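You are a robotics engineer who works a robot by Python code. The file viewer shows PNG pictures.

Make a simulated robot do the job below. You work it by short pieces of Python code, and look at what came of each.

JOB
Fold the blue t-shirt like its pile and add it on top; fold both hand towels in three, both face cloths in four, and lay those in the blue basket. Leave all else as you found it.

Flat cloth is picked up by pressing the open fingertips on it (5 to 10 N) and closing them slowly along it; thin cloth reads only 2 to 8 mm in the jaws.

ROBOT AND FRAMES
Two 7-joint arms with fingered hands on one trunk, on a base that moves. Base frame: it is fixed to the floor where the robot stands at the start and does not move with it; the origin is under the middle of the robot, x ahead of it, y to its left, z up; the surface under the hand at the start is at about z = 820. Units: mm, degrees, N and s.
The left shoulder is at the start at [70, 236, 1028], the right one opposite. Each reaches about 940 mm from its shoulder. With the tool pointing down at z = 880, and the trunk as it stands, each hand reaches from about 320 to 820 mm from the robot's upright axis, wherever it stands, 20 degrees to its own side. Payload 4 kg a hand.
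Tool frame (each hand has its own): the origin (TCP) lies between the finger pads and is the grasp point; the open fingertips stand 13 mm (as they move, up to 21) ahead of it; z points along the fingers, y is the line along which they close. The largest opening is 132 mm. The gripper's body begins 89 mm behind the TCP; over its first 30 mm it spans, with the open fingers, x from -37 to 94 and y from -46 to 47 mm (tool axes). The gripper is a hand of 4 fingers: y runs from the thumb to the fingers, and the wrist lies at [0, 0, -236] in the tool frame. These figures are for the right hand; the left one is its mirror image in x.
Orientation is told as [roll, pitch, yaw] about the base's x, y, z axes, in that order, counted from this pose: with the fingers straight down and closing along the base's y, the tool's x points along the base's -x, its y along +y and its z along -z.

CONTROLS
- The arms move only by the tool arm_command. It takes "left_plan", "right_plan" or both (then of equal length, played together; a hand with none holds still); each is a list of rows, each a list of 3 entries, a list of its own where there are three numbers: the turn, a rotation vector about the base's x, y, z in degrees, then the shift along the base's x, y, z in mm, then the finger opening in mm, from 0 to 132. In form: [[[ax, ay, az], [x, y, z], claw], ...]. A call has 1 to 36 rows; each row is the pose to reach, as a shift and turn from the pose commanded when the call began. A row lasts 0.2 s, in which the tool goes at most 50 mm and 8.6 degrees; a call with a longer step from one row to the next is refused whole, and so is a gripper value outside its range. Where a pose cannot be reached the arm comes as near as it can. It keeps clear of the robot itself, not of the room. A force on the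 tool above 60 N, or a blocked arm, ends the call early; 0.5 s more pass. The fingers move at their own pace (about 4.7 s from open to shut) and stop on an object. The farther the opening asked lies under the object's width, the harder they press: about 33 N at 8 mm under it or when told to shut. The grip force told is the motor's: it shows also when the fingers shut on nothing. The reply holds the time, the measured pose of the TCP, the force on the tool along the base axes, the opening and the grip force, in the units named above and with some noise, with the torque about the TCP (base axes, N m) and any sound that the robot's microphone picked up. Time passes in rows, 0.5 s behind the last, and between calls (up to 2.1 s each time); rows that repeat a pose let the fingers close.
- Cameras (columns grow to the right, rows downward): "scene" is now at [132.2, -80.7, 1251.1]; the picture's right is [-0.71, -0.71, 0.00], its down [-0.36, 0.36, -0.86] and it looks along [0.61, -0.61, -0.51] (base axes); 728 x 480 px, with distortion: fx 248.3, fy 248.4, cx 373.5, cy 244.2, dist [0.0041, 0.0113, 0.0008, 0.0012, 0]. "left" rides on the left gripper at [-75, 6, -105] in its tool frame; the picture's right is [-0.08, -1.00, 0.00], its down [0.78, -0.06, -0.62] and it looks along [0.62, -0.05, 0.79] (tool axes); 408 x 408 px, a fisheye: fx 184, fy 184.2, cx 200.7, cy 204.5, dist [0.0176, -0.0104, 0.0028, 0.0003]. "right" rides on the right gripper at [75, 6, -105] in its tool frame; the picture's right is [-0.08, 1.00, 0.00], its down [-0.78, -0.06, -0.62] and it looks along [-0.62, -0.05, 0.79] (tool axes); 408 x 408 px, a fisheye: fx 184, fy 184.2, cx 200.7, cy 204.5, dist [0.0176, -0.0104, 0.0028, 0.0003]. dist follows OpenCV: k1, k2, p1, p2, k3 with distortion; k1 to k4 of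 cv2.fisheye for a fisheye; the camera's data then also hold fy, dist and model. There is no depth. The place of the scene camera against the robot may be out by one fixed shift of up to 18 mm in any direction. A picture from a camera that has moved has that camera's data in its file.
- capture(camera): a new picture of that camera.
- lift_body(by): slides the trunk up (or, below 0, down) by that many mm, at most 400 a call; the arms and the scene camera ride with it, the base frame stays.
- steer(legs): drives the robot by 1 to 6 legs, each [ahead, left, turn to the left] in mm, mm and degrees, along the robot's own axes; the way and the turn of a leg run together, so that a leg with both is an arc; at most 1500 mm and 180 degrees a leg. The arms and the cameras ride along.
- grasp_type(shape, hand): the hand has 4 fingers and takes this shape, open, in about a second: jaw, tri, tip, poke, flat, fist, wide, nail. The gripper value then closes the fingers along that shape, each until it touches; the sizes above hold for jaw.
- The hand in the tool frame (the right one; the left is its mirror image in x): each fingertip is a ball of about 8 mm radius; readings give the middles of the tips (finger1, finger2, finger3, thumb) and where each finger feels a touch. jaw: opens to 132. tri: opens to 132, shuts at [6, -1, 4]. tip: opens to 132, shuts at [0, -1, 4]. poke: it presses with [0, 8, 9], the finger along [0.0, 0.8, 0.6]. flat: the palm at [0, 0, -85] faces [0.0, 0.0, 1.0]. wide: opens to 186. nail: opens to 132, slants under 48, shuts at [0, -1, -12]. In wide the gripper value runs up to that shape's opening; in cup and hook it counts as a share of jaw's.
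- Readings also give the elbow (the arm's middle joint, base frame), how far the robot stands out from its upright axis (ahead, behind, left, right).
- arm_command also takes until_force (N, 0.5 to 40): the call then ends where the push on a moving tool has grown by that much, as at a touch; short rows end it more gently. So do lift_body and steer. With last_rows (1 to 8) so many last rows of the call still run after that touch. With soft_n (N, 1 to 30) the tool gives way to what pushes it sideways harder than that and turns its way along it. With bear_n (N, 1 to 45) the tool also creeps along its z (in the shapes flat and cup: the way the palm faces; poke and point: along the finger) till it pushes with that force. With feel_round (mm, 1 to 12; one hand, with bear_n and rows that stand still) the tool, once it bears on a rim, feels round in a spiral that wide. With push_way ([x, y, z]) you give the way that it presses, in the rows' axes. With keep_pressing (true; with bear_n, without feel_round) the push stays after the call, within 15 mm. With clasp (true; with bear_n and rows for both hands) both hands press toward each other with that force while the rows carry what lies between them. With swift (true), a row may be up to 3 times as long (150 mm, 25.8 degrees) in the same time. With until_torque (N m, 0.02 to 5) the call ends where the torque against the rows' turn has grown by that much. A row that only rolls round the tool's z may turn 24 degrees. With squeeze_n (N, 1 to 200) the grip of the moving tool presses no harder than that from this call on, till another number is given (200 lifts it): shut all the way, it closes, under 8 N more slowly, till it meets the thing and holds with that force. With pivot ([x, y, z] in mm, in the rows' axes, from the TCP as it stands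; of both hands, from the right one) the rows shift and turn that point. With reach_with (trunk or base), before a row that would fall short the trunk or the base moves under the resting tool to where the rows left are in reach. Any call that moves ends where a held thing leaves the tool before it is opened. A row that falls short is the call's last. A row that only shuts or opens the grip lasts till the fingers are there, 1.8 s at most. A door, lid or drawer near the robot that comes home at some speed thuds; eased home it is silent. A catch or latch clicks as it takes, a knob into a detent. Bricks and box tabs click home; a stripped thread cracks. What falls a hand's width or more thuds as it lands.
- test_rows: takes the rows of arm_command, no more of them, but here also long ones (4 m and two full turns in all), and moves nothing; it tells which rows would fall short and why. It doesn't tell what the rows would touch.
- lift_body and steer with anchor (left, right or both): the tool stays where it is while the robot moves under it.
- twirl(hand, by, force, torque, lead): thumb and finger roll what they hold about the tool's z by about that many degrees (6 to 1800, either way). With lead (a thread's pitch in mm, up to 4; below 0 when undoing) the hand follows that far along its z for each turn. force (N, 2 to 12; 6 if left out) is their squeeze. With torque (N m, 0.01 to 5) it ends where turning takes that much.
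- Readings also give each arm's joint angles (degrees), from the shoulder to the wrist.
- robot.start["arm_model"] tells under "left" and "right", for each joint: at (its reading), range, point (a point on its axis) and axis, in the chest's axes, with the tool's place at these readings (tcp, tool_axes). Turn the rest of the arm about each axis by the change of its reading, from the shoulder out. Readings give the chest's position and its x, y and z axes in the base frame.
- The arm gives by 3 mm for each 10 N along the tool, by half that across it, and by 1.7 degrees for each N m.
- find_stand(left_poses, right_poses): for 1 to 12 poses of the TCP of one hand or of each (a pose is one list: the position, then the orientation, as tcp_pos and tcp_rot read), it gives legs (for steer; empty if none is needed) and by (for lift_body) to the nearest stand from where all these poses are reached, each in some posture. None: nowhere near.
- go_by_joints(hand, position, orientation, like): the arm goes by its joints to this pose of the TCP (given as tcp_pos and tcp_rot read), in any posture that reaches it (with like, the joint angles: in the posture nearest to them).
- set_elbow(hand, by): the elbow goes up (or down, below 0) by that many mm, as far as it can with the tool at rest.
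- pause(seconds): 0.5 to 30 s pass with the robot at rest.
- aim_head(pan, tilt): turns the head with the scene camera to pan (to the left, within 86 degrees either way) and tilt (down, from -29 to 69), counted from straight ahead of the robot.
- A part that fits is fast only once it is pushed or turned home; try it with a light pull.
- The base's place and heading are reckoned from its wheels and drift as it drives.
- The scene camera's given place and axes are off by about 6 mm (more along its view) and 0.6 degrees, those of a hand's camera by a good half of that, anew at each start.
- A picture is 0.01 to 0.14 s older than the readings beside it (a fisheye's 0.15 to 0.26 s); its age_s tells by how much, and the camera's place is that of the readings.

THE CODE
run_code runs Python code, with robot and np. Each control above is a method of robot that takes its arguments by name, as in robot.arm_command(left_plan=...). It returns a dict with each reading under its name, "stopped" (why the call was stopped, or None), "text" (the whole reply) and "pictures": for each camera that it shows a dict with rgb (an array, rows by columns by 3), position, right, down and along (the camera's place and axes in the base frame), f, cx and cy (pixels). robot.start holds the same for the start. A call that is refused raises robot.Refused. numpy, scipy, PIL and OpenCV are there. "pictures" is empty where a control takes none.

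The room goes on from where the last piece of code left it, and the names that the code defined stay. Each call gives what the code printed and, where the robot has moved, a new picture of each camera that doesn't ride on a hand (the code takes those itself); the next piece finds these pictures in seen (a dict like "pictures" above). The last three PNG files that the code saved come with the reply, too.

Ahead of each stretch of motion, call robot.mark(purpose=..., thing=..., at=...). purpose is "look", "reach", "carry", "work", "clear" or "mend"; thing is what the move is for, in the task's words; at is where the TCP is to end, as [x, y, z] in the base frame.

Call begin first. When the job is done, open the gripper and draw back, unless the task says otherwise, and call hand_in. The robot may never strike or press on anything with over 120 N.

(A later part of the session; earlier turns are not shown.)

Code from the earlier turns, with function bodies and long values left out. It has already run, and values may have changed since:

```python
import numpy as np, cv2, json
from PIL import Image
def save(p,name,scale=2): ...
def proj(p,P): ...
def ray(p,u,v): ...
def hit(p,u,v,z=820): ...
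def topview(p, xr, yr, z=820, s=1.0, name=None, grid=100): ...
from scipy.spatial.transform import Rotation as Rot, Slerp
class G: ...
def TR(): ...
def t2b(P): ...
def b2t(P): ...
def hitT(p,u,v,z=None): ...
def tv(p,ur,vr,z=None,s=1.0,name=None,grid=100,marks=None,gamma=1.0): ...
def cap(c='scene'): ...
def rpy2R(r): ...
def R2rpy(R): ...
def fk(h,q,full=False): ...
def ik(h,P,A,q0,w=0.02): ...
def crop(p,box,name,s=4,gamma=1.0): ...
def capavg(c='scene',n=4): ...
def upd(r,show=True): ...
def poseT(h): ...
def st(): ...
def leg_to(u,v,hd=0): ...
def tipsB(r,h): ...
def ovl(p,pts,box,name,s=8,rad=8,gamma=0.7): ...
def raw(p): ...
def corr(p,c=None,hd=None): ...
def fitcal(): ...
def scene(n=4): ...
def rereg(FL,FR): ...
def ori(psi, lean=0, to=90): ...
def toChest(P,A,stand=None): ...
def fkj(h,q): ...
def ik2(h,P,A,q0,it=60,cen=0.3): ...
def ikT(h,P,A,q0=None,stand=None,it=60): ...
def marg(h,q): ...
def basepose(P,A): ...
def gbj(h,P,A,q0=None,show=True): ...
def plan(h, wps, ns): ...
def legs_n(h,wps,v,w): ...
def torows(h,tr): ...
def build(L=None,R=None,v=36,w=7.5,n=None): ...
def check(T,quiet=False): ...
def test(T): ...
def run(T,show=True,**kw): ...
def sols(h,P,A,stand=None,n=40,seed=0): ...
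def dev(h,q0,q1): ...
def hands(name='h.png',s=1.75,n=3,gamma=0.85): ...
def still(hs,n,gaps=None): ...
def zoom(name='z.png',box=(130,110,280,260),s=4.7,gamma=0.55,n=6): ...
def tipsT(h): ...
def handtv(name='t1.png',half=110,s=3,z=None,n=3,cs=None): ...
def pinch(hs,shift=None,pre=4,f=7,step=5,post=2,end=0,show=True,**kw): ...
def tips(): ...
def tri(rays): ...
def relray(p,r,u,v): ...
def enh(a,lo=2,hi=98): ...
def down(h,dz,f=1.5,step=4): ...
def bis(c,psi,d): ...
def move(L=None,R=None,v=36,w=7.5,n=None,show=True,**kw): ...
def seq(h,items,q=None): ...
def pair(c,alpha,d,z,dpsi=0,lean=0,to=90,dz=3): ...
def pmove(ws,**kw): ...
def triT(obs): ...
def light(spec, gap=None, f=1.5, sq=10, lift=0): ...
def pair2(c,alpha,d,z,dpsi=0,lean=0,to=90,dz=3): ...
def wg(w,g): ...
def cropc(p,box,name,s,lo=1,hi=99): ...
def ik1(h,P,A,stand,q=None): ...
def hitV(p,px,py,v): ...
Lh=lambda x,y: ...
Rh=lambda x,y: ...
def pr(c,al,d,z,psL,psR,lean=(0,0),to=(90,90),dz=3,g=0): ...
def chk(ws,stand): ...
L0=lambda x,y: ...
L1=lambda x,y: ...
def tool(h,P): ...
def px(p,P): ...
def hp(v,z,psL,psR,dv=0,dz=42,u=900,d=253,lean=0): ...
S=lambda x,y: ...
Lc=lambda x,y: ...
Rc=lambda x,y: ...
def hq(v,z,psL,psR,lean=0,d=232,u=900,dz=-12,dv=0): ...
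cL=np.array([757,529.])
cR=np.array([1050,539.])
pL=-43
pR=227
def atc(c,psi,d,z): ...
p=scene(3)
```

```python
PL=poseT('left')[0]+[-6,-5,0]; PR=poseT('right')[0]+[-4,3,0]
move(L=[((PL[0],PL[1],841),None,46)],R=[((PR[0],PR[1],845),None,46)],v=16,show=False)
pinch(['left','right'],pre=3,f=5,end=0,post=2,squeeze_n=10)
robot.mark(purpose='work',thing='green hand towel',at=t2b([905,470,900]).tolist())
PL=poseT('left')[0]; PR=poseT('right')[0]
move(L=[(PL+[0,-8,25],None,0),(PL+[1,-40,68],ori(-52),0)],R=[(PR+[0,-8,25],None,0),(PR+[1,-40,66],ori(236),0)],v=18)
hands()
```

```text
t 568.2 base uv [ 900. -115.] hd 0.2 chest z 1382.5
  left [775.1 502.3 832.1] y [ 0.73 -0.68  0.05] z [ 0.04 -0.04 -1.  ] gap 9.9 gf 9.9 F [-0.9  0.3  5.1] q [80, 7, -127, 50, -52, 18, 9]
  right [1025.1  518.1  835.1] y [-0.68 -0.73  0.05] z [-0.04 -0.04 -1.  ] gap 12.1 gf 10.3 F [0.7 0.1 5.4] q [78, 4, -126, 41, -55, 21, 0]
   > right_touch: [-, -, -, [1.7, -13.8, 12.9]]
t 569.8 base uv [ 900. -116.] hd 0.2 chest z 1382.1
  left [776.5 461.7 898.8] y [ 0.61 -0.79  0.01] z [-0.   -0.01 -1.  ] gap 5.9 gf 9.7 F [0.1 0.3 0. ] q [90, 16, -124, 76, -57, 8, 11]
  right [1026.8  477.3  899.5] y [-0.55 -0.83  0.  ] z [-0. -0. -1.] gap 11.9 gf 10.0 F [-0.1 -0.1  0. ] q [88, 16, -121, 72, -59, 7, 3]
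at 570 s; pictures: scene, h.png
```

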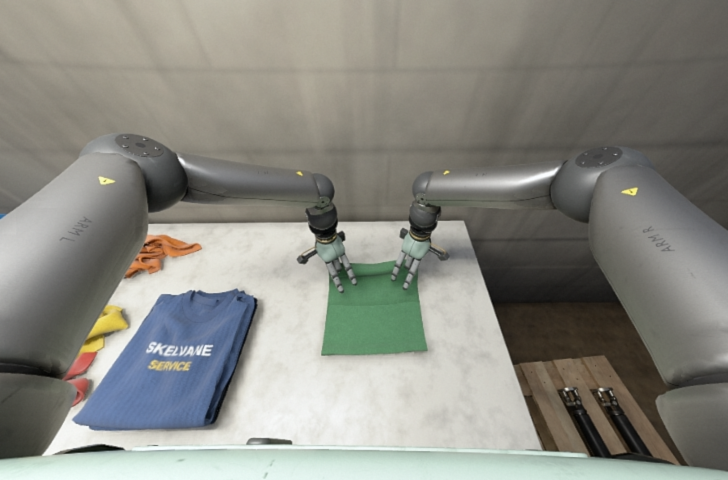

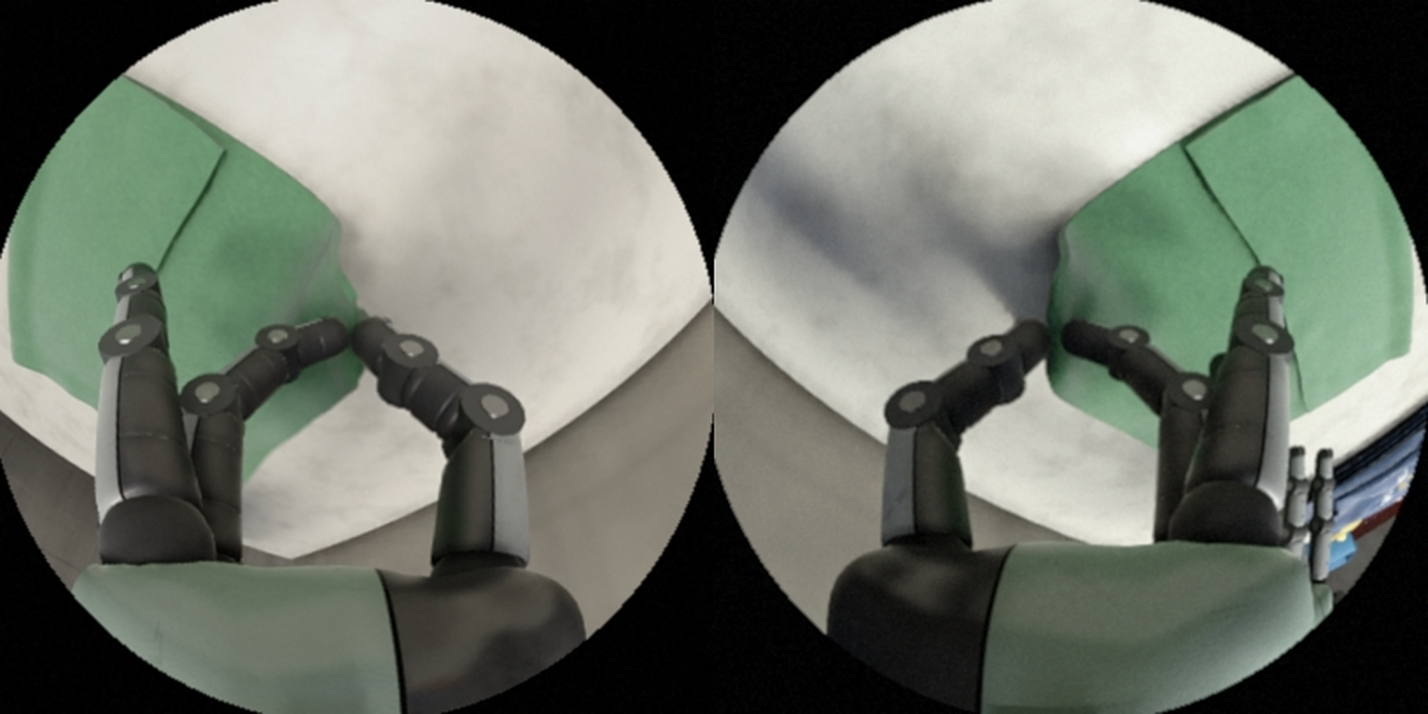

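```python
move(L=[((779,400,933),ori(-56),0),((782,312,912),ori(-60),0),((784,260,862),ori(-60),0)],R=[((1028,413,934),ori(240),0),((1031,324,914),ori(242),0),((1033,272,865),ori(242),0)],v=22)
p=scene(3); tv(p,(700,1100),(150,450),836,2,'a.png',50,gamma=0.85); handtv('b.png',half=110,s=3.5,z=833,cs=[(790,300),(1030,300)])
```

```text
t 573.9 base uv [ 900. -115.] hd 0.2 chest z 1381.9
  left [783.3 259.2 862.1] y [ 0.5  -0.86 -0.  ] z [ 0.    0.01 -1.  ] gap 4.6 gf 10.5 F [ 0.1  0.1 -0.1] q [85, 24, -126, 113, -55, -19, 25]
  right [1031.6  272.3  864.3] y [-0.47 -0.88  0.  ] z [ 0.  0. -1.] gap 11.9 gf 10.0 F [ 0.1 -0.3  0.1] q [84, 27, -124, 112, -57, -18, 20]
at 574 s; pictures: scene, a.png, b.png
```

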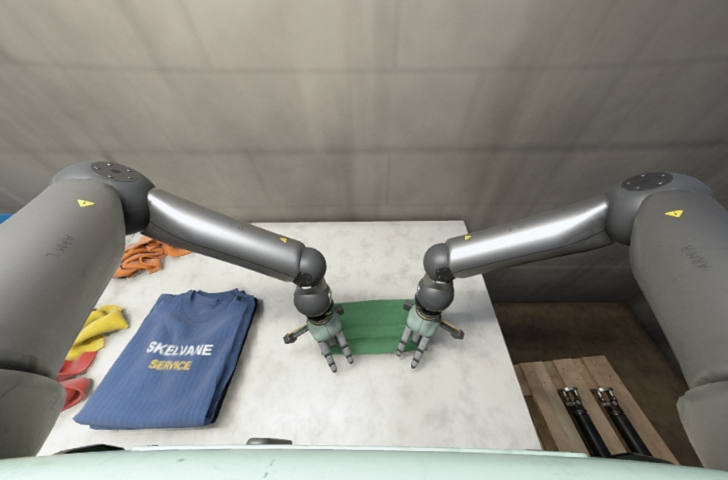

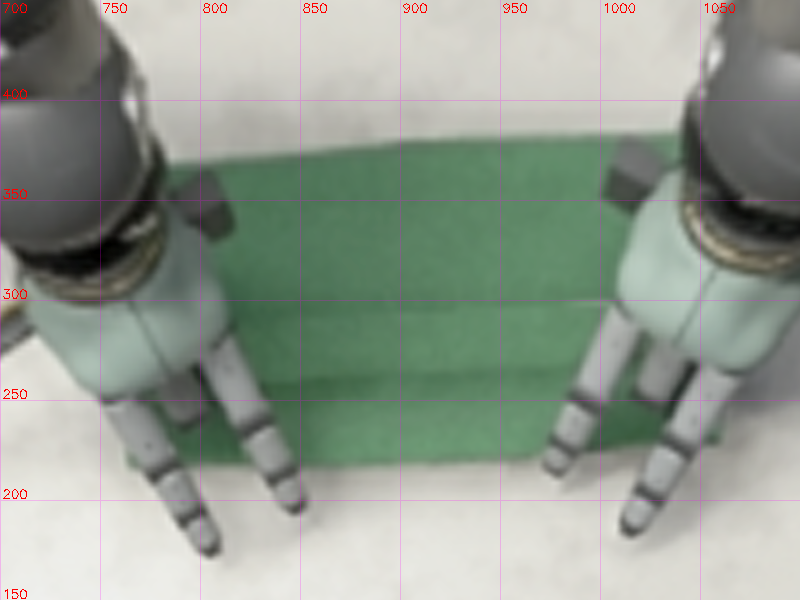

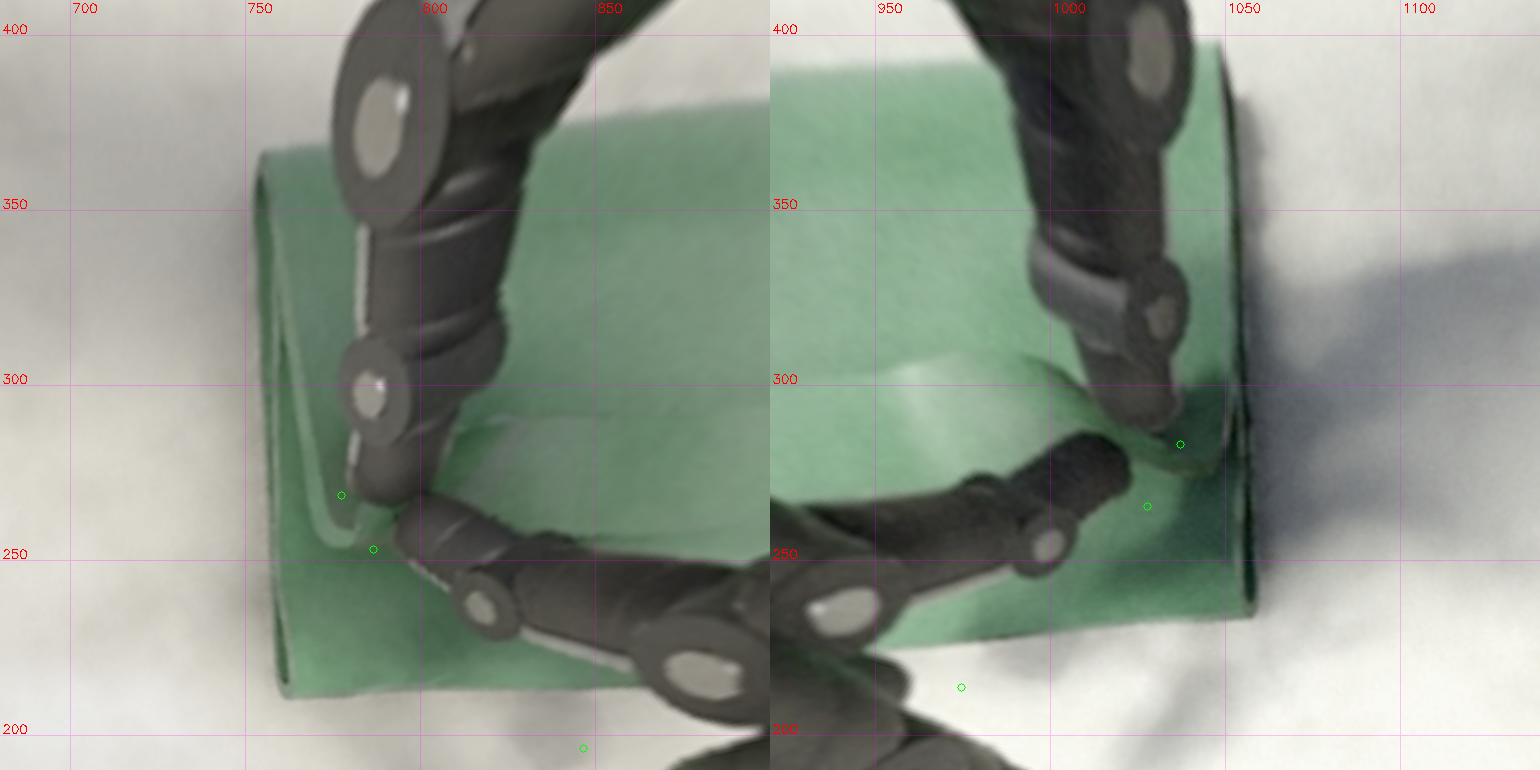

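```python
robot.mark(purpose='clear',thing='green hand towel',at=t2b([908,225,900]).tolist())
move(L=[((783,256,864),None,0),((783,250,862),ori(-62),26),((784,212,860),ori(-68),30),((788,205,900),ori(-85),44)],R=[((1032,266,867),None,0),((1032,262,865),ori(244),30),((1031,226,863),ori(250),34),((1029,220,903),ori(270),44)],n=[2,5,4,4])
p=scene(3); tv(p,(700,1100),(150,450),836,2,'a.png',50,gamma=0.85); handtv('b.png',half=110,s=3.5,z=833,cs=[(790,280),(1030,280)])
```

```text
t 577.4 base uv [ 900. -115.] hd 0.2 chest z 1381.2
  left [788.2 205.8 900. ] y [ 0.09 -1.    0.  ] z [ 0. -0. -1.] gap 42.9 gf 0.0 F [ 0.1  0.1 -0.2] q [88, 23, -126, 126, -60, -22, 12]
  right [1029.5  219.6  903.6] y [-0. -1.  0.] z [ 0. -0. -1.] gap 42.5 gf 0.1 F [-0.1 -0.4  0.2] q [90, 26, -126, 125, -59, -20, 4]
at 577 s; pictures: scene, a.png, b.png
```

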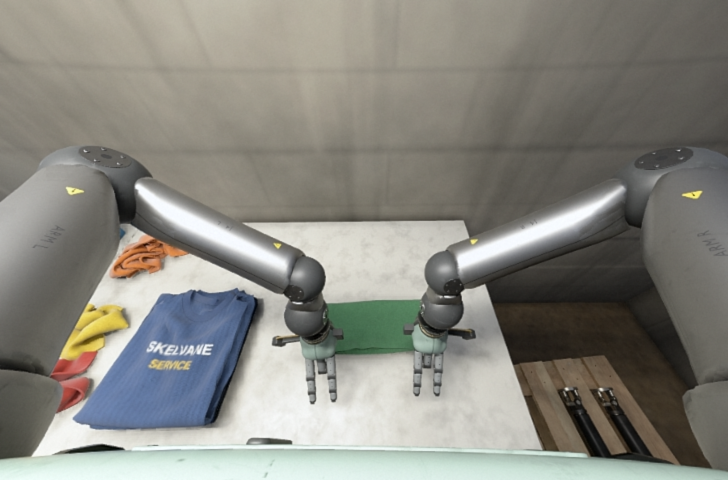

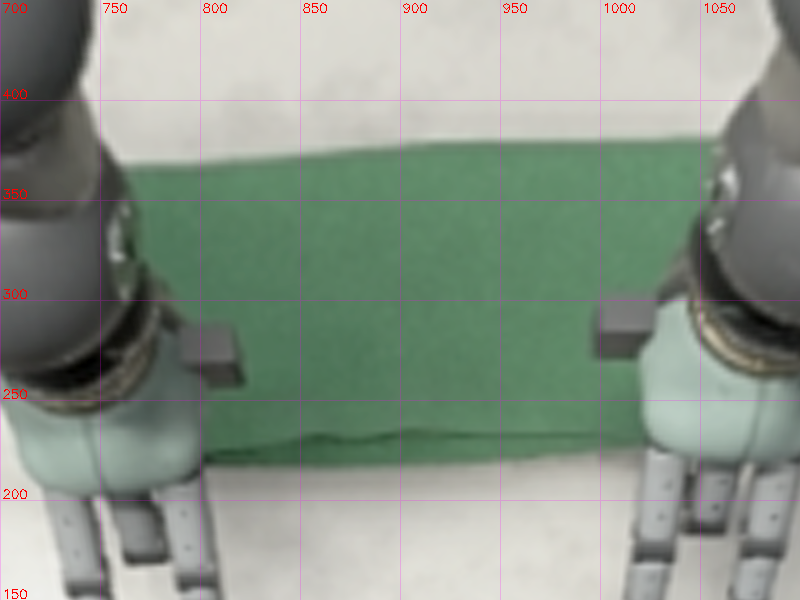

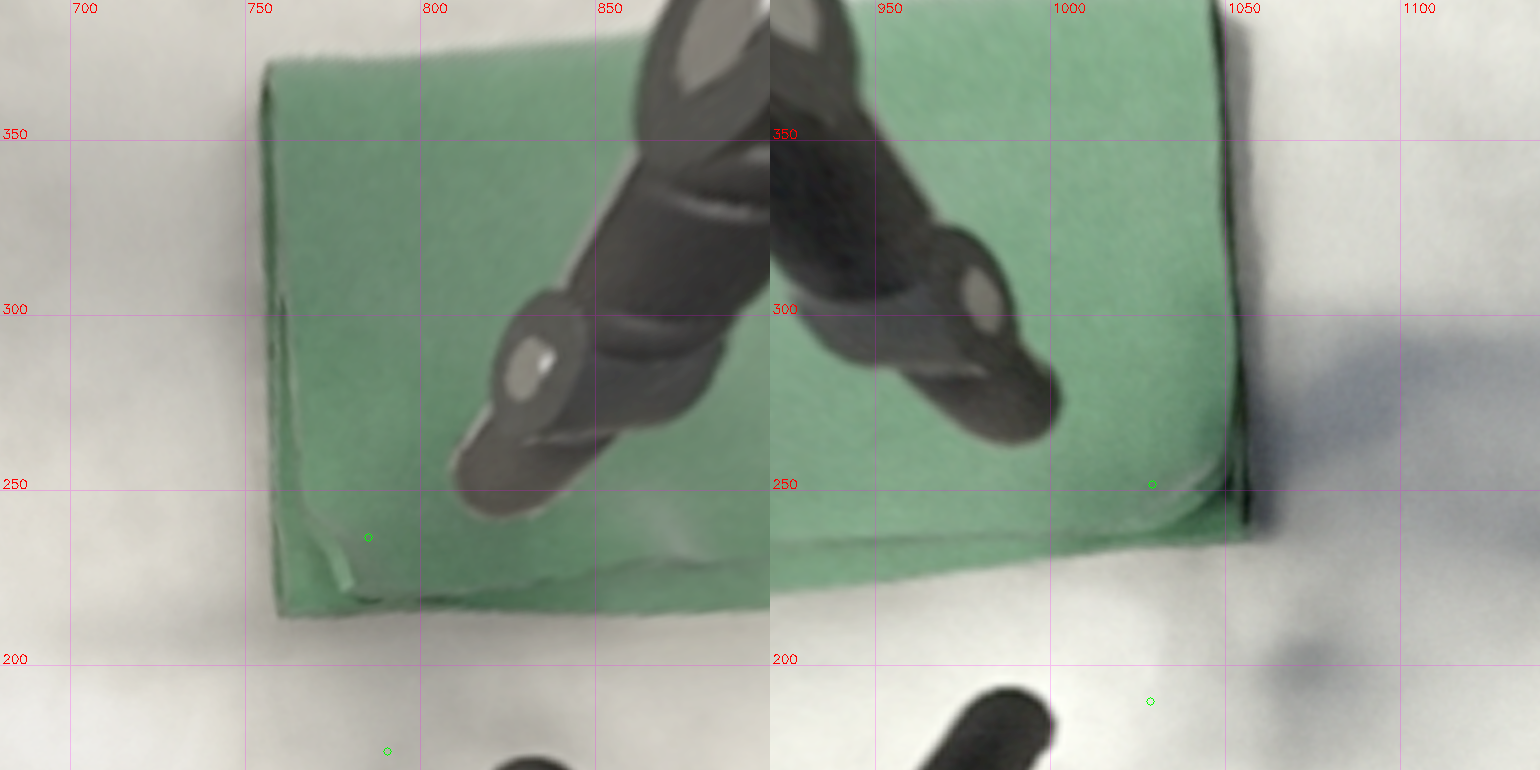

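```python
import copy
def shifted(p,u,v,hd,cz):
    q=dict(p); x,y,h0=G.r['robot x, y, heading']; c0=np.array([x,y,G.r['chest position'][2]]); c1=t2b([u,v,cz]); Rz=Rot.from_euler('z',hd+G.th-h0,degrees=True).as_matrix()
    q['position']=c1+Rz@(np.array(p['position'])-c0)
    for k in ('right','down','along'): q[k]=Rz@np.array(p[k])
    return q
p1=shifted(p,423,-250,0.3,1366.7); p2=shifted(p,425,-446,0.4,1367); p3=shifted(p,881,-236,-0.4,1367.1); p4=shifted(p,514,-38,-0.3,1381.5)
print('far left rim',triT([(p1,146,188),(p2,174,159),(p4,80,232)]))
print('near left rim',triT([(p1,61,279),(p2,113,227)]))
print('far right rim',triT([(p1,254,188),(p3,128,191),(p4,206,231)]))
print('near right rim',triT([(p1,211,278),(p3,39,286),(p4,131,359)]))
for n_,x in (('bottom NL',(p1,88,294)),('bottom NR',(p1,224,293)),('bottom NL',(p2,133,244)),('bottom NR',(p2,247,244)),('inner FL',(p1,166,206)),('inner FL',(p2,188,175)),('inner FL',(p4,108,250))): print(n_,hitT(*x,822).round())
print('inner FL',triT([(p1,166,206),(p2,188,175),(p4,108,250)]))
```

```text
far left rim (array([-454.,  672.,  915.]), [3.8, 4.0, 3.0])
near left rim (array([-427.,  253.,  933.]), [2.6, 2.6])
far right rim (array([-46., 678., 915.]), [2.6, 1.1, 3.6])
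near right rim (array([-62., 277., 898.]), [4.1, 4.7, 8.5])
bottom NL [-467.  264.  822.]
bottom NR [-50. 266. 822.]
bottom NL [-453.  268.  822.]
bottom NR [-39. 270. 822.]
inner FL [-440.  668.  822.]
inner FL [-448.  684.  822.]
inner FL [-443.  670.  822.]
inner FL (array([-426.,  658.,  836.]), [3.9, 3.7, 1.7])
at 577 s; pictures: none, as the robot has not moved
```

```python
for n_,x in (('cone NL',(236,392)),('cone NR',(284,392)),('cone FR',(292,342)),('cone FL',(246,341)),('side leg',(238,325)),('table leg',(303,365)),('red box foot',(90,333)),('red box foot2',(85,346)),('red box near',(0,420)),('red box far',(0,301))): print(n_,hitT(p2,*x,0).round())
print('cone tip',triT([(p2,231,340),(p1,207,397)]))
print('side table FL',hitT(p2,132,252,822).round(),hitT(p1,88,303,822).round())
print(G.r['text'][-900:])
```

```text
cone NL [-301.  -94.    0.]
cone NR [-44. -95.   0.]
cone FR [-56. 165.   0.]
cone FL [-335.  170.    0.]
side leg [-417.  268.    0.]
table leg [34. 38.  0.]
red box foot [-1280.   226.     0.]
red box foot2 [-1253.   152.    -0.]
red box near [-1374.  -174.     0.]
red box far [-1952.   444.     0.]
cone tip (array([-149.,   18.,  515.]), [6.0, 6.0])
side table FL [-434.  231.  822.] [-446.  234.  822.]
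.7, 125.6, -59.7, -21.8, 11.8]
left_elbow: [618.9, -727.0, 1353.0]
right_tcp_pos: [386.7, -1148.1, 903.6]
right_tcp_rot: [0.0, 0.2, 68.7]
right_force: [-0.3, 0.2, 0.2]
right_wrist_torque: [-0.03, -0.04, -0.01]
right_finger_gap: 42.5
right_gripper_force: 0.1
right_shape: tip
right_fingertips: [[23.1, 100.2, -10.7], [-0.8, 30.1, 6.7], [-23.5, 102.1, -11.8], [-0.2, -31.9, 4.2]]
right_joint angles: [89.7, 25.8, -126.4, 125.1, -59.2, -20.5, 4.0]
right_elbow: [358.1, -1388.9, 1361.0]
left joints allow a turn about the tool's z of: [190.0, -160.0]
right joints allow a turn about the tool's z of: [170.0, -180.0]
trunk travel left (down, up): [-861.0, 79.0]
robot x, y, heading: [121.1, -906.4, -21.0]
stands out: [480.0, 290.0, 430.0, 440.0]
chest position: [125.5, -909.7, 1381.2]
chest axes: [[0.9328, -0.3604, -0.0032], [0.3604, 0.9328, 0.0001], [0.0029, -0.0012, 1.0]]
head pan, tilt: [0.0, 51.0]
at 577 s; pictures: none, as the robot has not moved
```

```python
qL0=np.array([90,20,-120,100,-60,0,130.]); qR0=qL0.copy()
def best(h,P,psi,stand,leans=(0,15,25,35,45),to=None):
    u,v,hd,z=stand; s=-1 if h=='left' else 1
    sh=np.array([u,v])+s*236*np.array([np.cos(np.radians(hd)),np.sin(np.radians(hd))])
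    t=np.degrees(np.arctan2(P[1]-sh[1],P[0]-sh[0])) if to is None else to
    for l in leans:
        e,m,q=ik1(h,P,ori(psi,l,t),stand,qL0)
        if e<1.5 and m>5: return l,round(t),round(m),int(q[3])
    return None
for stand in [(335,-105,45,1250),(335,-105,55,1250),(335,-105,65,1250),(335,-105,55,1180),(290,-170,55,1200),(290,-170,45,1200)]:
    print(stand)
    for u_,z in ((-235,990),(-100,860),(-390,990),(-260,860)):
        print('  ',u_,z,best('left',[u_,340,z],152,stand),best('right',[u_,576,z],208,stand))
```

```text
(335, -105, 45, 1250)
   -235 990 (15, 123, 14, 59) (45, 145, 30, 40)
   -100 860 (0, 114, 9, 47) (15, 139, 10, 22)
   -390 990 (25, 132, 24, 33) None
   -260 860 (15, 125, 20, 45) None
(335, -105, 55, 1250)
   -235 990 (15, 124, 12, 37) (35, 145, 34, 43)
   -100 860 (15, 115, 12, 57) (15, 139, 27, 48)
   -390 990 (35, 133, 23, 32) None
   -260 860 (15, 126, 5, 21) (45, 146, 37, 38)
(335, -105, 65, 1250)
   -235 990 (25, 126, 6, 37) (25, 145, 26, 41)
   -100 860 (25, 117, 11, 58) (0, 139, 10, 27)
   -390 990 (45, 134, 12, 27) None
   -260 860 (35, 127, 15, 43) (25, 146, 10, 17)
(335, -105, 55, 1180)
   -235 990 (15, 124, 10, 36) (35, 145, 30, 43)
   -100 860 (15, 115, 8, 62) (15, 139, 23, 53)
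   -390 990 (35, 133, 22, 31) None
   -260 860 (15, 126, 8, 27) (35, 146, 23, 24)
(290, -170, 55, 1200)
   -235 990 (25, 119, 11, 40) (35, 140, 31, 41)
   -100 860 (25, 110, 13, 58) (15, 134, 23, 44)
   -390 990 (35, 128, 7, 18) None
   -260 860 (25, 121, 8, 28) (35, 141, 18, 19)
(290, -170, 45, 1200)
   -235 990 (15, 118, 13, 40) (45, 140, 35, 40)
   -100 860 (15, 108, 7, 57) (25, 134, 31, 47)
   -390 990 (25, 127, 6, 20) None
   -260 860 (15, 120, 16, 29) None
at 577 s; pictures: none, as the robot has not moved
```

```python
robot.mark(purpose='reach',thing='green hand towel',at=t2b([906,250,845]).tolist())
move(L=[((760,235,915),ori(-10),52),((789,240,885),ori(62,9,62),58)],R=[((1056,250,917),ori(195),52),((1024,258,888),ori(122,9,122),58)])
handtv('b.png',half=80,s=4.5,z=832)
```

```text
t 582.1 base uv [ 900. -115.] hd 0.2 chest z 1381.7
  left [789.7 239.1 884.1] y [0.46 0.87 0.16] z [ 0.08  0.14 -0.99] gap 56.5 gf 0.1 F [ 0.  -0.1  0. ] q [76, 33, -116, 124, -62, -35, 147]
  right [1023.8  258.4  887.4] y [-0.52  0.84  0.15] z [-0.08  0.12 -0.99] gap 56.1 gf 0.0 F [ 0.1 -0.4  0.6] q [77, 35, -114, 122, -61, -32, 139]
at 582 s; pictures: scene, b.png
```

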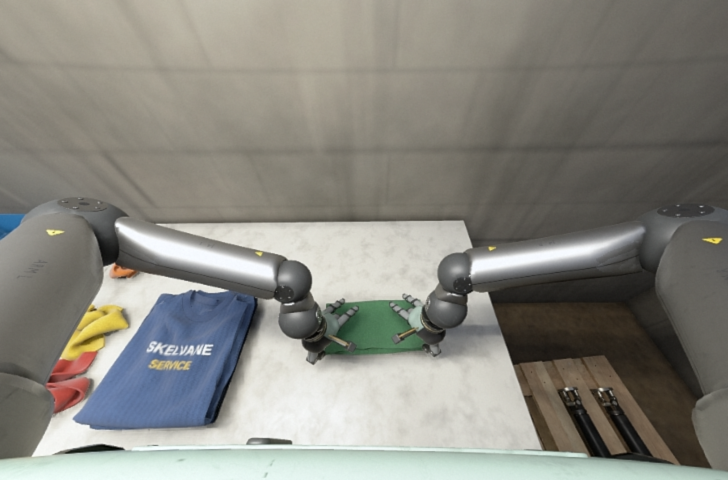

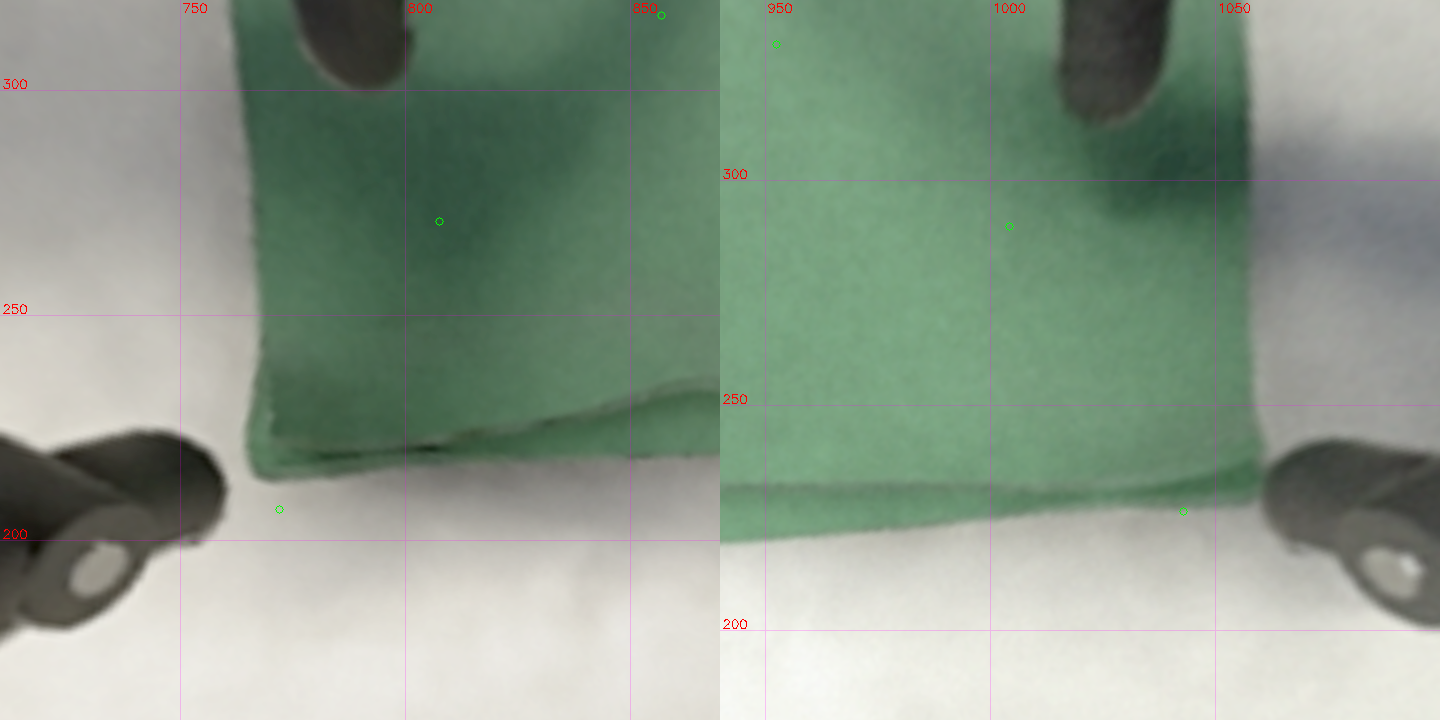

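```python
PL=poseT('left')[0]+[6,-1,0]; PR=poseT('right')[0]+[3,-7,0]
move(L=[((PL[0],PL[1],848),ori(62,10,62),58)],R=[((PR[0],PR[1],852),ori(122,10,122),58)],v=16,show=False)
pinch(['left','right'],pre=3,f=5,end=0,post=2,squeeze_n=13)
robot.mark(purpose='carry',thing='green hand towel',at=t2b([905,290,920]).tolist())
PL=poseT('left')[0]; PR=poseT('right')[0]
move(L=[(PL+[0,5,25],None,0),(PL+[0,30,75],ori(62,10,90),0)],R=[(PR+[0,5,25],None,0),(PR+[0,30,75],ori(122,10,90),0)],v=16)
hands()
```

```text
t 594.3 base uv [ 900. -115.] hd 0.2 chest z 1381.5
  left [796.8 241.2 835.1] y [0.47 0.87 0.18] z [ 0.08  0.16 -0.98] gap 13.9 gf 12.7 F [1.6 1.1 4.9] q [70, 31, -117, 116, -55, -40, 139]
  right [1025.7  253.4  840.6] y [-0.52  0.83  0.18] z [-0.1   0.15 -0.98] gap 12.8 gf 12.7 F [-1.8 -0.1  4.5] q [72, 36, -117, 117, -52, -37, 130]
t 596.0 base uv [ 900. -115.] hd 0.2 chest z 1382.3
  left [795.6 271.2 908.9] y [0.47 0.87 0.15] z [-0.    0.17 -0.99] gap 13.2 gf 12.8 F [ 0.6 -0.1 -0.5] q [79, 27, -112, 121, -72, -32, 154]
  right [1026.2  283.4  913.9] y [-0.53  0.84  0.14] z [ 0.    0.17 -0.99] gap 12.1 gf 12.7 F [-0.1 -0.3 -0.2] q [81, 31, -113, 121, -70, -30, 146]
at 596 s; pictures: scene, h.png
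```

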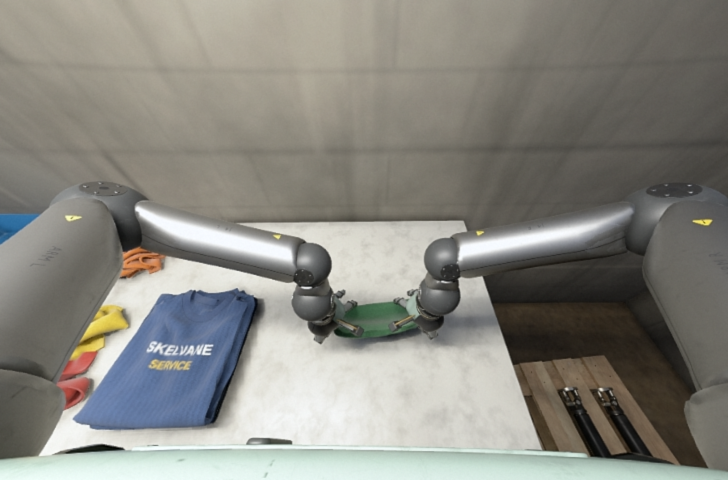

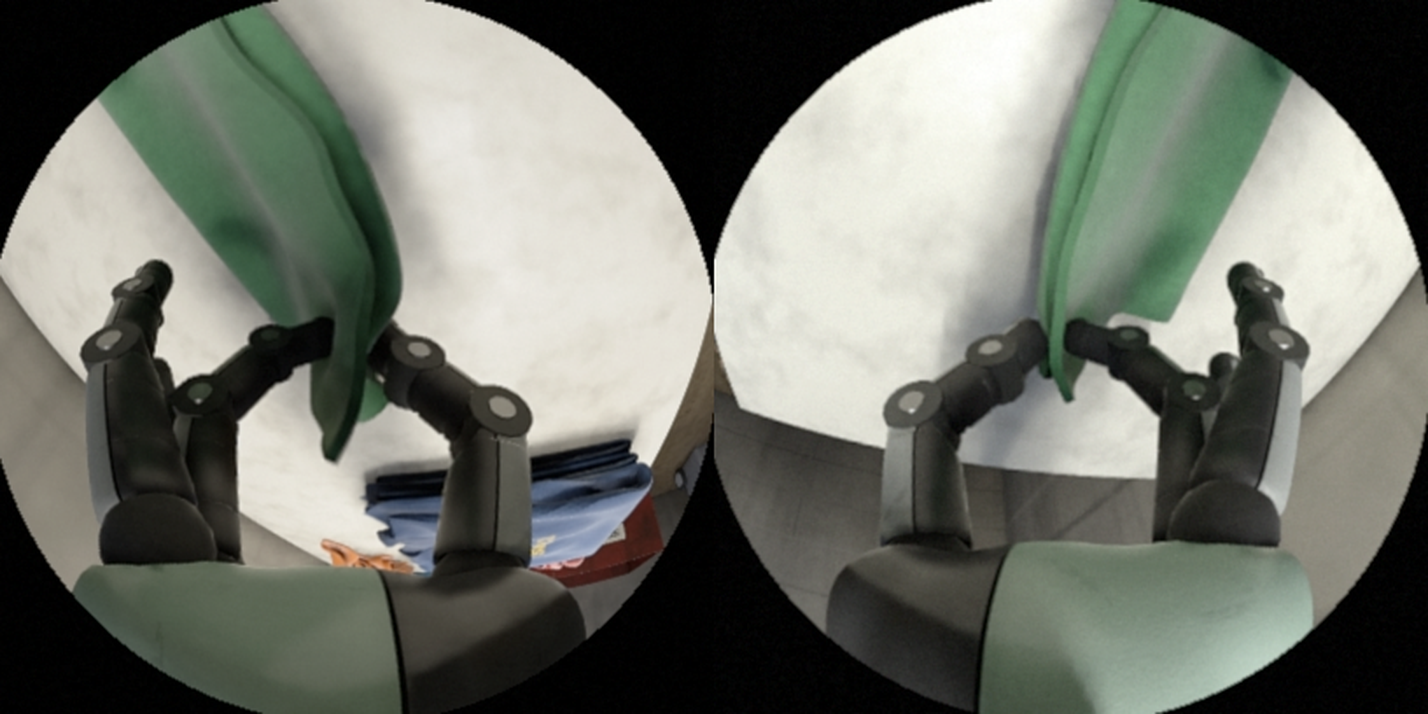

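```python
for stand in [(335,-105,57,1380),(335,-105,57,1300),(335,-105,57,1230),(335,-105,62,1230)]:
    print(stand)
    for u_,z in ((-255,975),(-190,935),(-110,885)):
        print('  ',u_,z,best('left',[u_,345,z],149,stand,leans=(10,20,30,40),to=140),best('right',[u_,575,z],209,stand,leans=(10,20,30,35,40,45),to=155))
```

```text
(335, -105, 57, 1380)
   -255 975 (30, 140, 18, 43) (35, 155, 19, 21)
   -190 935 (20, 140, 8, 31) (30, 155, 35, 39)
   -110 885 (20, 140, 9, 39) (20, 155, 34, 43)
(335, -105, 57, 1300)
   -255 975 (20, 140, 6, 28) (30, 155, 17, 20)
   -190 935 (20, 140, 11, 42) (20, 155, 20, 25)
   -110 885 (20, 140, 11, 50) (10, 155, 23, 30)
(335, -105, 57, 1230)
   -255 975 (20, 140, 7, 32) (30, 155, 20, 24)
   -190 935 (20, 140, 12, 47) (20, 155, 22, 30)
   -110 885 (20, 140, 9, 57) (10, 155, 22, 38)
(335, -105, 62, 1230)
   -255 975 (30, 140, 10, 42) (30, 155, 31, 38)
   -190 935 (30, 140, 12, 54) (20, 155, 26, 43)
   -110 885 (30, 140, 9, 61) (10, 155, 21, 49)
at 596 s; pictures: none, as the robot has not moved
```

```python
def pq(c,al,z,lean,d=231,dpsi=30,to=None,g=0,dz=4,leanR=None,toR=None):
    e=np.array([np.cos(np.radians(al)),np.sin(np.radians(al))])*d/2; to=al+90 if to is None else to
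    return ((*(np.array(c)-e),z),ori(al+90-dpsi,lean,to),g),((*(np.array(c)+e),z+dz),ori(al+90+dpsi,lean if leanR is None else leanR,to if toR is None else toR),g)
robot.mark(purpose='carry',thing='green hand towel',at=t2b([-90,200,1075]).tolist())
pmove([pq((908,330),6,1000,12),pq((905,410),14,1075,16)],v=26,show=False)
def legs_to(pts):
    r0=G.r; out=[]; G.r=dict(r0)
    for u,v,hd in pts:
        out.append(leg_to(u,v,hd)); P=t2b([u,v,0]); G.r['robot x, y, heading']=[P[0],P[1],hd+G.th]
    G.r=r0; return out
upd(robot.steer(legs=legs_to([(530,-160,18),(342,-112,57)])))
p=scene(4); Image.fromarray(cv2.resize(p['rgb'],None,fx=1.7,fy=1.7,interpolation=cv2.INTER_CUBIC)).save('a.png'); hands()
```

```text
t 603.5 base uv [ 353. -113.] hd 56.7 chest z 1381.6
  left [-122.7   72.4 1073.7] y [-0.62  0.75  0.24] z [-0.26  0.09 -0.96] gap 11.0 gf 12.8 F [ 0.3  0.1 -0.7] q [110, 23, -115, 119, -72, -7, 168]
  right [ -46.   290.3 1077.9] y [-0.95 -0.19  0.24] z [-0.26  0.1  -0.96] gap 9.5 gf 13.0 F [ 0.3 -0.1 -0.2] q [102, 33, -106, 110, -71, -8, 123]
at 605 s; pictures: scene, a.png, h.png
```

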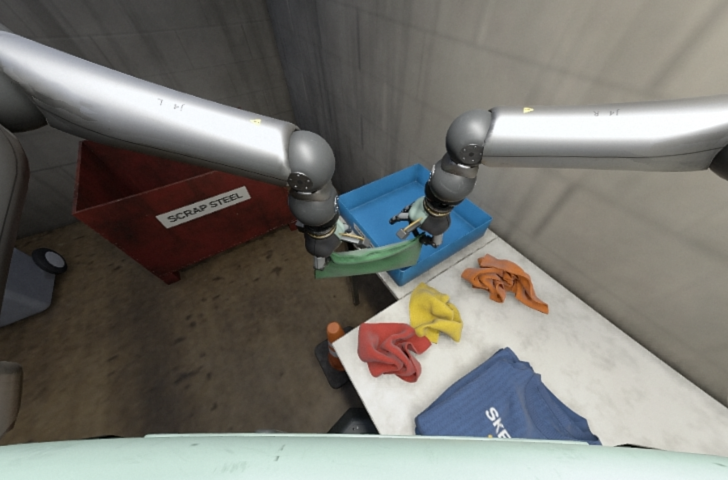

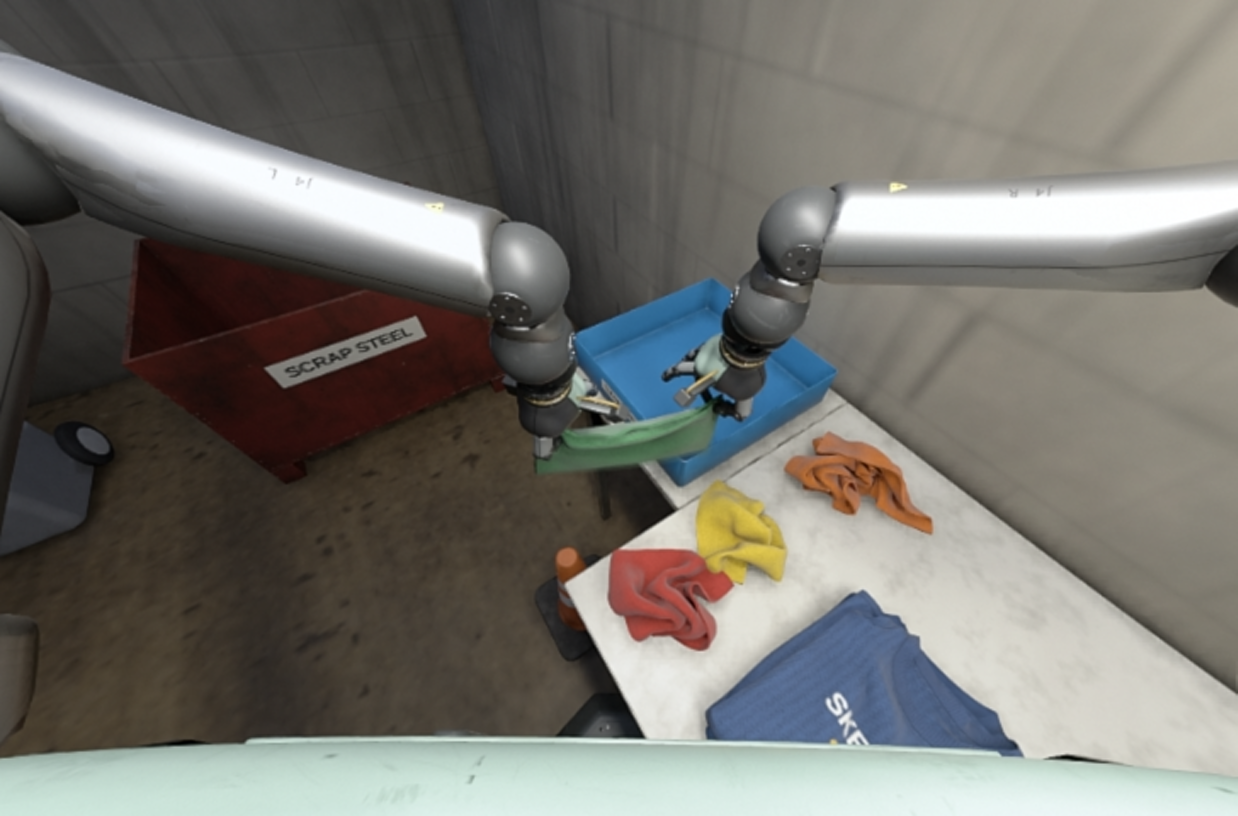

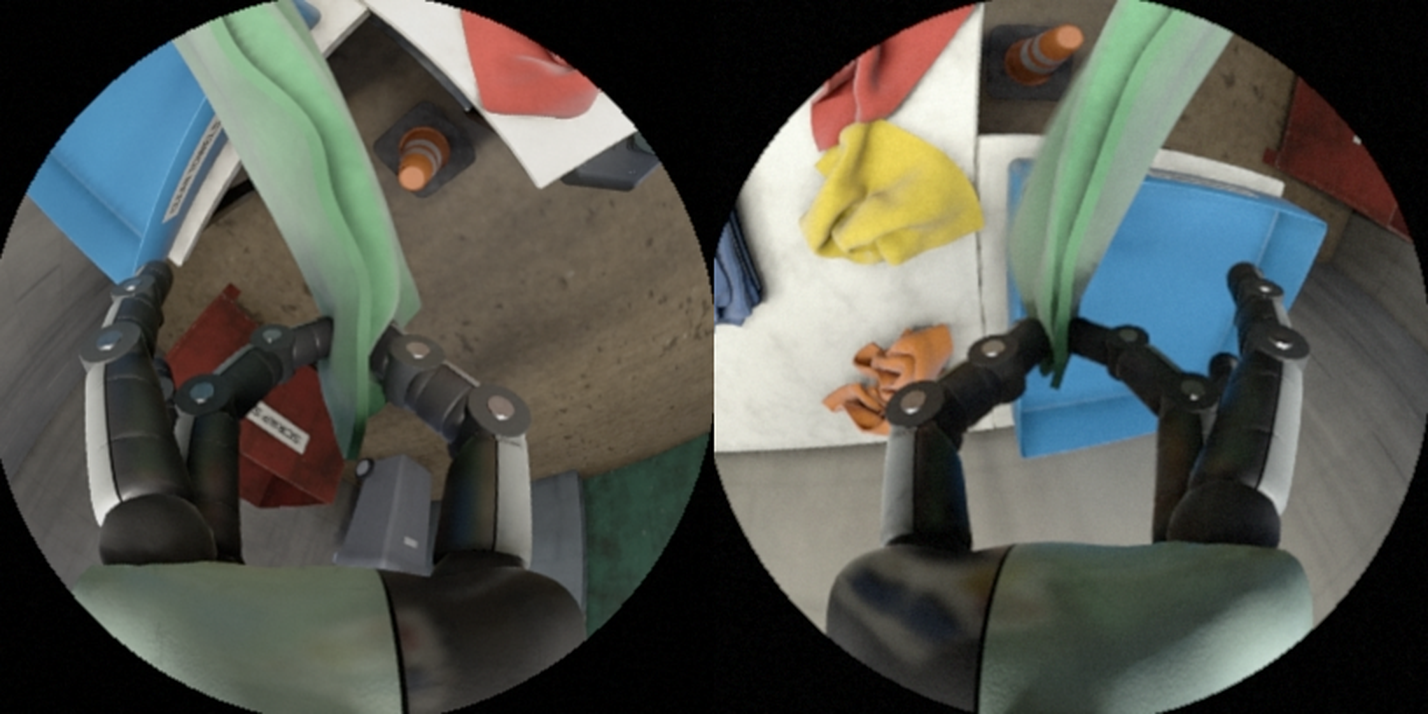

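```python
for n_,xy,z in (('far left',(418.5,164.5),917),('far right',(492,218),917),('near left',(338.5,196),917),('near right',(402,270),917),('bottom NR',(400,285),824),('table corner',(331.5,343.5),822),('side corner',(398,300),822)): print(n_,hitT(p,*xy,z).round())
im=tv(p,(-520,100),(200,760),917,1.5,'a.png',50)
```

```text
far left [-458.  675.  917.]
far right [-56. 684. 917.]
near left [-466.  275.  917.]
near right [-58. 275. 917.]
bottom NR [-56. 276. 824.]
table corner [-14.  -5. 822.]
side corner [-17. 238. 822.]
at 605 s; pictures: a.png
```

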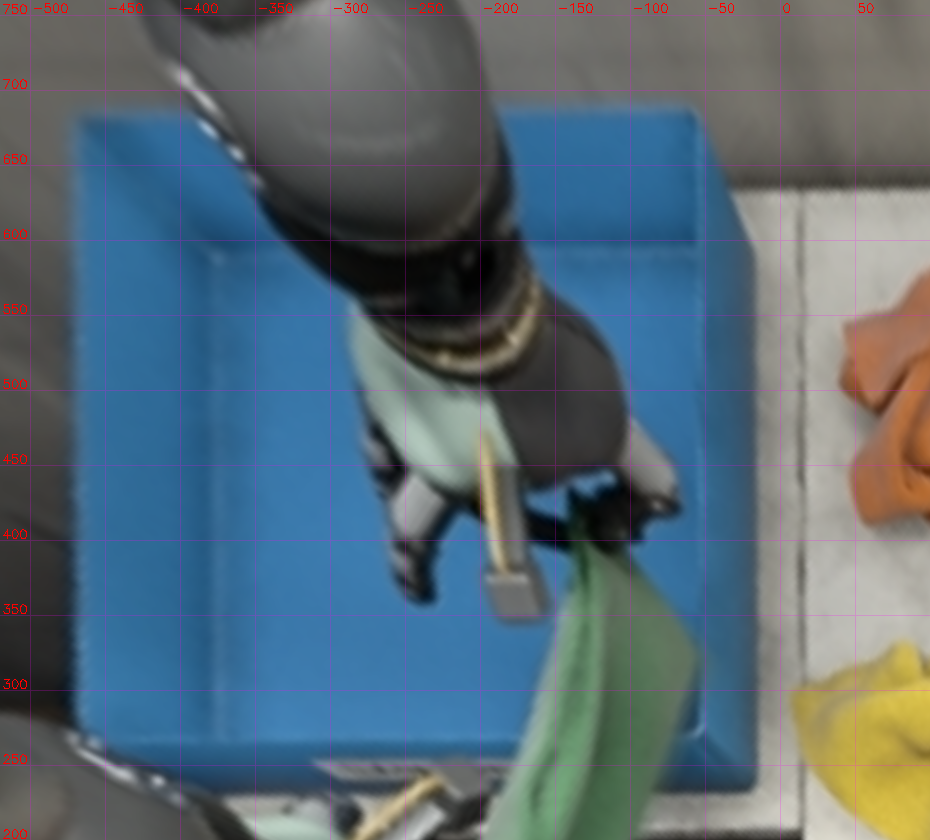

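```python
robot.mark(purpose='carry',thing='green hand towel',at=t2b([-155,472,895]).tolist())
ws=[pq((-190,400),84,1065,28,to=152),pq((-268,470),90,985,34,to=150,leanR=39,toR=155),pq((-240,470),90,950,32,to=150,leanR=36,toR=155),pq((-190,470),90,915,28,to=150,leanR=31,toR=155),pq((-155,470),90,892,26,to=150,leanR=28,toR=155)]
chk(ws,(353,-113,56.7,1381))
pmove(ws[:2],v=28)
hands()
```

```text
left (353, -113, 56.7, 1381) [-202.  285. 1065.] err 0 0 m 14 [95, 0, -105, 68, -70, -17, 155]
   left (353, -113, 56.7, 1381) [-268.  354.  985.] err 0 0 m 10 [77, -13, -92, 27, -51, -29, 124]
   left (353, -113, 56.7, 1381) [-240.  354.  950.] err 0 0 m 12 [67, -11, -73, 30, -45, -45, 108]
   left (353, -113, 56.7, 1381) [-190.  354.  915.] err 0 0 m 10 [59, -13, -61, 35, -38, -56, 95]
   left (353, -113, 56.7, 1381) [-155.  354.  892.] err 0 0 m 9 [53, -14, -57, 38, -32, -62, 88]
   right (353, -113, 56.7, 1381) [-178.  515. 1069.] err 0 0 m 31 [95, 27, -110, 61, -53, -1, 70]
   right (353, -113, 56.7, 1381) [-268.  586.  989.] err 11 1 m 1 [80, 6, -146, 16, -14, 24, 84]
   right (353, -113, 56.7, 1381) [-240.  586.  954.] err 6 1 m 1 [76, 5, -146, 10, -15, 28, 82]
   right (353, -113, 56.7, 1381) [-190.  586.  919.] err 0 0 m 14 [75, 10, -132, 16, -25, 24, 66]
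   right (353, -113, 56.7, 1381) [-155.  586.  896.] err 0 0 m 22 [75, 16, -119, 24, -33, 16, 54]
Traceback (most recent call last):
  File "code167", line 4, in <module>
    pmove(ws[:2],v=28)
    ~~~~~^^^^^^^^^^^^^
  File "code62", line 5, in pmove
    def pmove(ws,**kw): return move(L=[w[0] for w in ws],R=[w[1] for w in ws],**kw)
                               ~~~~^^^^^^^^^^^^^^^^^^^^^^^^^^^^^^^^^^^^^^^^^^^^^^^^
  File "code42", line 5, in move
    if 'short' in r['text']: raise RuntimeError('not moved: '+r['text'][:600])
                             ^^^^^^^^^^^^^^^^^^^^^^^^^^^^^^^^^^^^^^^^^^^^^^^^^
RuntimeError: not moved: right hand would fall short: row 15 (row 15: joint 3 at its end (1 is at the shoulder); short by 9.0 mm and 1.0 degrees; the last pose is in reach with the trunk moved by -50.0 mm; with reach_with the robot looks for a place from which the rows are in reach)
left fingertips at the last pose, as now bent (base frame): [[1048.0, 36.0, 1026.0], [989.0, 18.0, 988.0], [1024.0, 76.0, 1036.0], [975.0, 6.0, 976.0]]
right fingertips at the last pose, as now bent (base frame): [[1159.0, 0.0, 1003.0], [1196.0, -62.0, 990.0], [1199.0, 1.0, 1026.0], [1200.0, -81.0, 983.0]]
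at 605 s; pictures: scene
```

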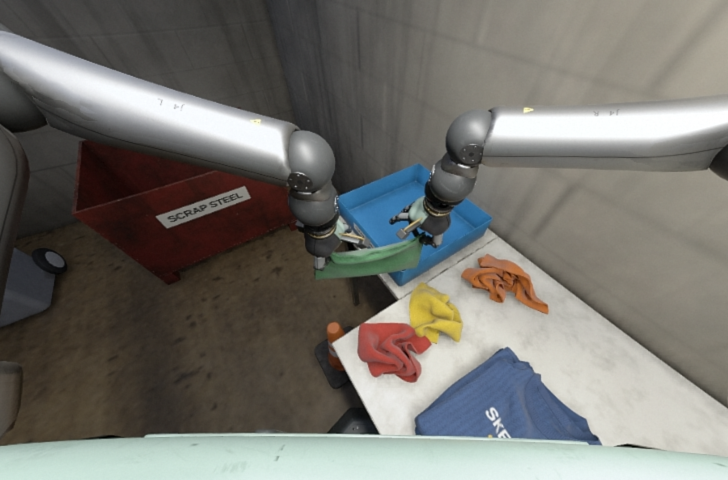

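```python
ws=[pq((-185,395),84,1065,28,to=152),pq((-258,454),90,985,34,to=150,leanR=40,toR=152),pq((-235,454),90,950,32,to=150,leanR=38,toR=152),pq((-190,454),90,915,29,to=150,leanR=32,toR=152),pq((-155,454),90,892,27,to=150,leanR=29,toR=152)]
chk(ws,(353,-113,56.7,1381))
pmove(ws[:2],v=28)
hands()
```

```text
left (353, -113, 56.7, 1381) [-197.  280. 1065.] err 0 0 m 13 [95, 1, -105, 70, -71, -17, 157]
   left (353, -113, 56.7, 1381) [-258.  338.  985.] err 0 0 m 16 [78, -7, -94, 40, -55, -31, 132]
   left (353, -113, 56.7, 1381) [-235.  338.  950.] err 0 0 m 15 [70, -8, -83, 38, -52, -40, 122]
   left (353, -113, 56.7, 1381) [-190.  338.  915.] err 0 0 m 14 [62, -9, -73, 40, -48, -50, 113]
   left (353, -113, 56.7, 1381) [-155.  338.  892.] err 0 0 m 13 [56, -10, -66, 43, -43, -58, 105]
   right (353, -113, 56.7, 1381) [-173.  510. 1069.] err 0 0 m 31 [96, 28, -110, 63, -53, -2, 71]
   right (353, -113, 56.7, 1381) [-258.  570.  989.] err 0 0 m 18 [80, 8, -119, 20, -29, 11, 58]
   right (353, -113, 56.7, 1381) [-235.  570.  954.] err 0 0 m 21 [77, 11, -115, 23, -29, 8, 54]
   right (353, -113, 56.7, 1381) [-190.  570.  919.] err 0 0 m 26 [76, 16, -111, 28, -34, 6, 50]
   right (353, -113, 56.7, 1381) [-155.  570.  896.] err 0 0 m 32 [74, 21, -106, 34, -37, 2, 47]
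t 610.2 base uv [ 353. -113.] hd 56.6 chest z 1381.7
  left [-257.8  338.7  985.8] y [-0.72  0.41  0.56] z [-0.49  0.28 -0.83] gap 11.0 gf 13.5 F [-0.1  1.9 -0.6] q [85, -8, -111, 46, -54, -19, 148]
  right [-259.   571.2  988.3] y [-0.76 -0.56  0.34] z [-0.57  0.3  -0.77] gap 9.0 gf 12.8 F [ 0.8 -1.4 -0.3] q [82, 12, -120, 30, -28, 6, 61]
at 611 s; pictures: scene, h.png
```

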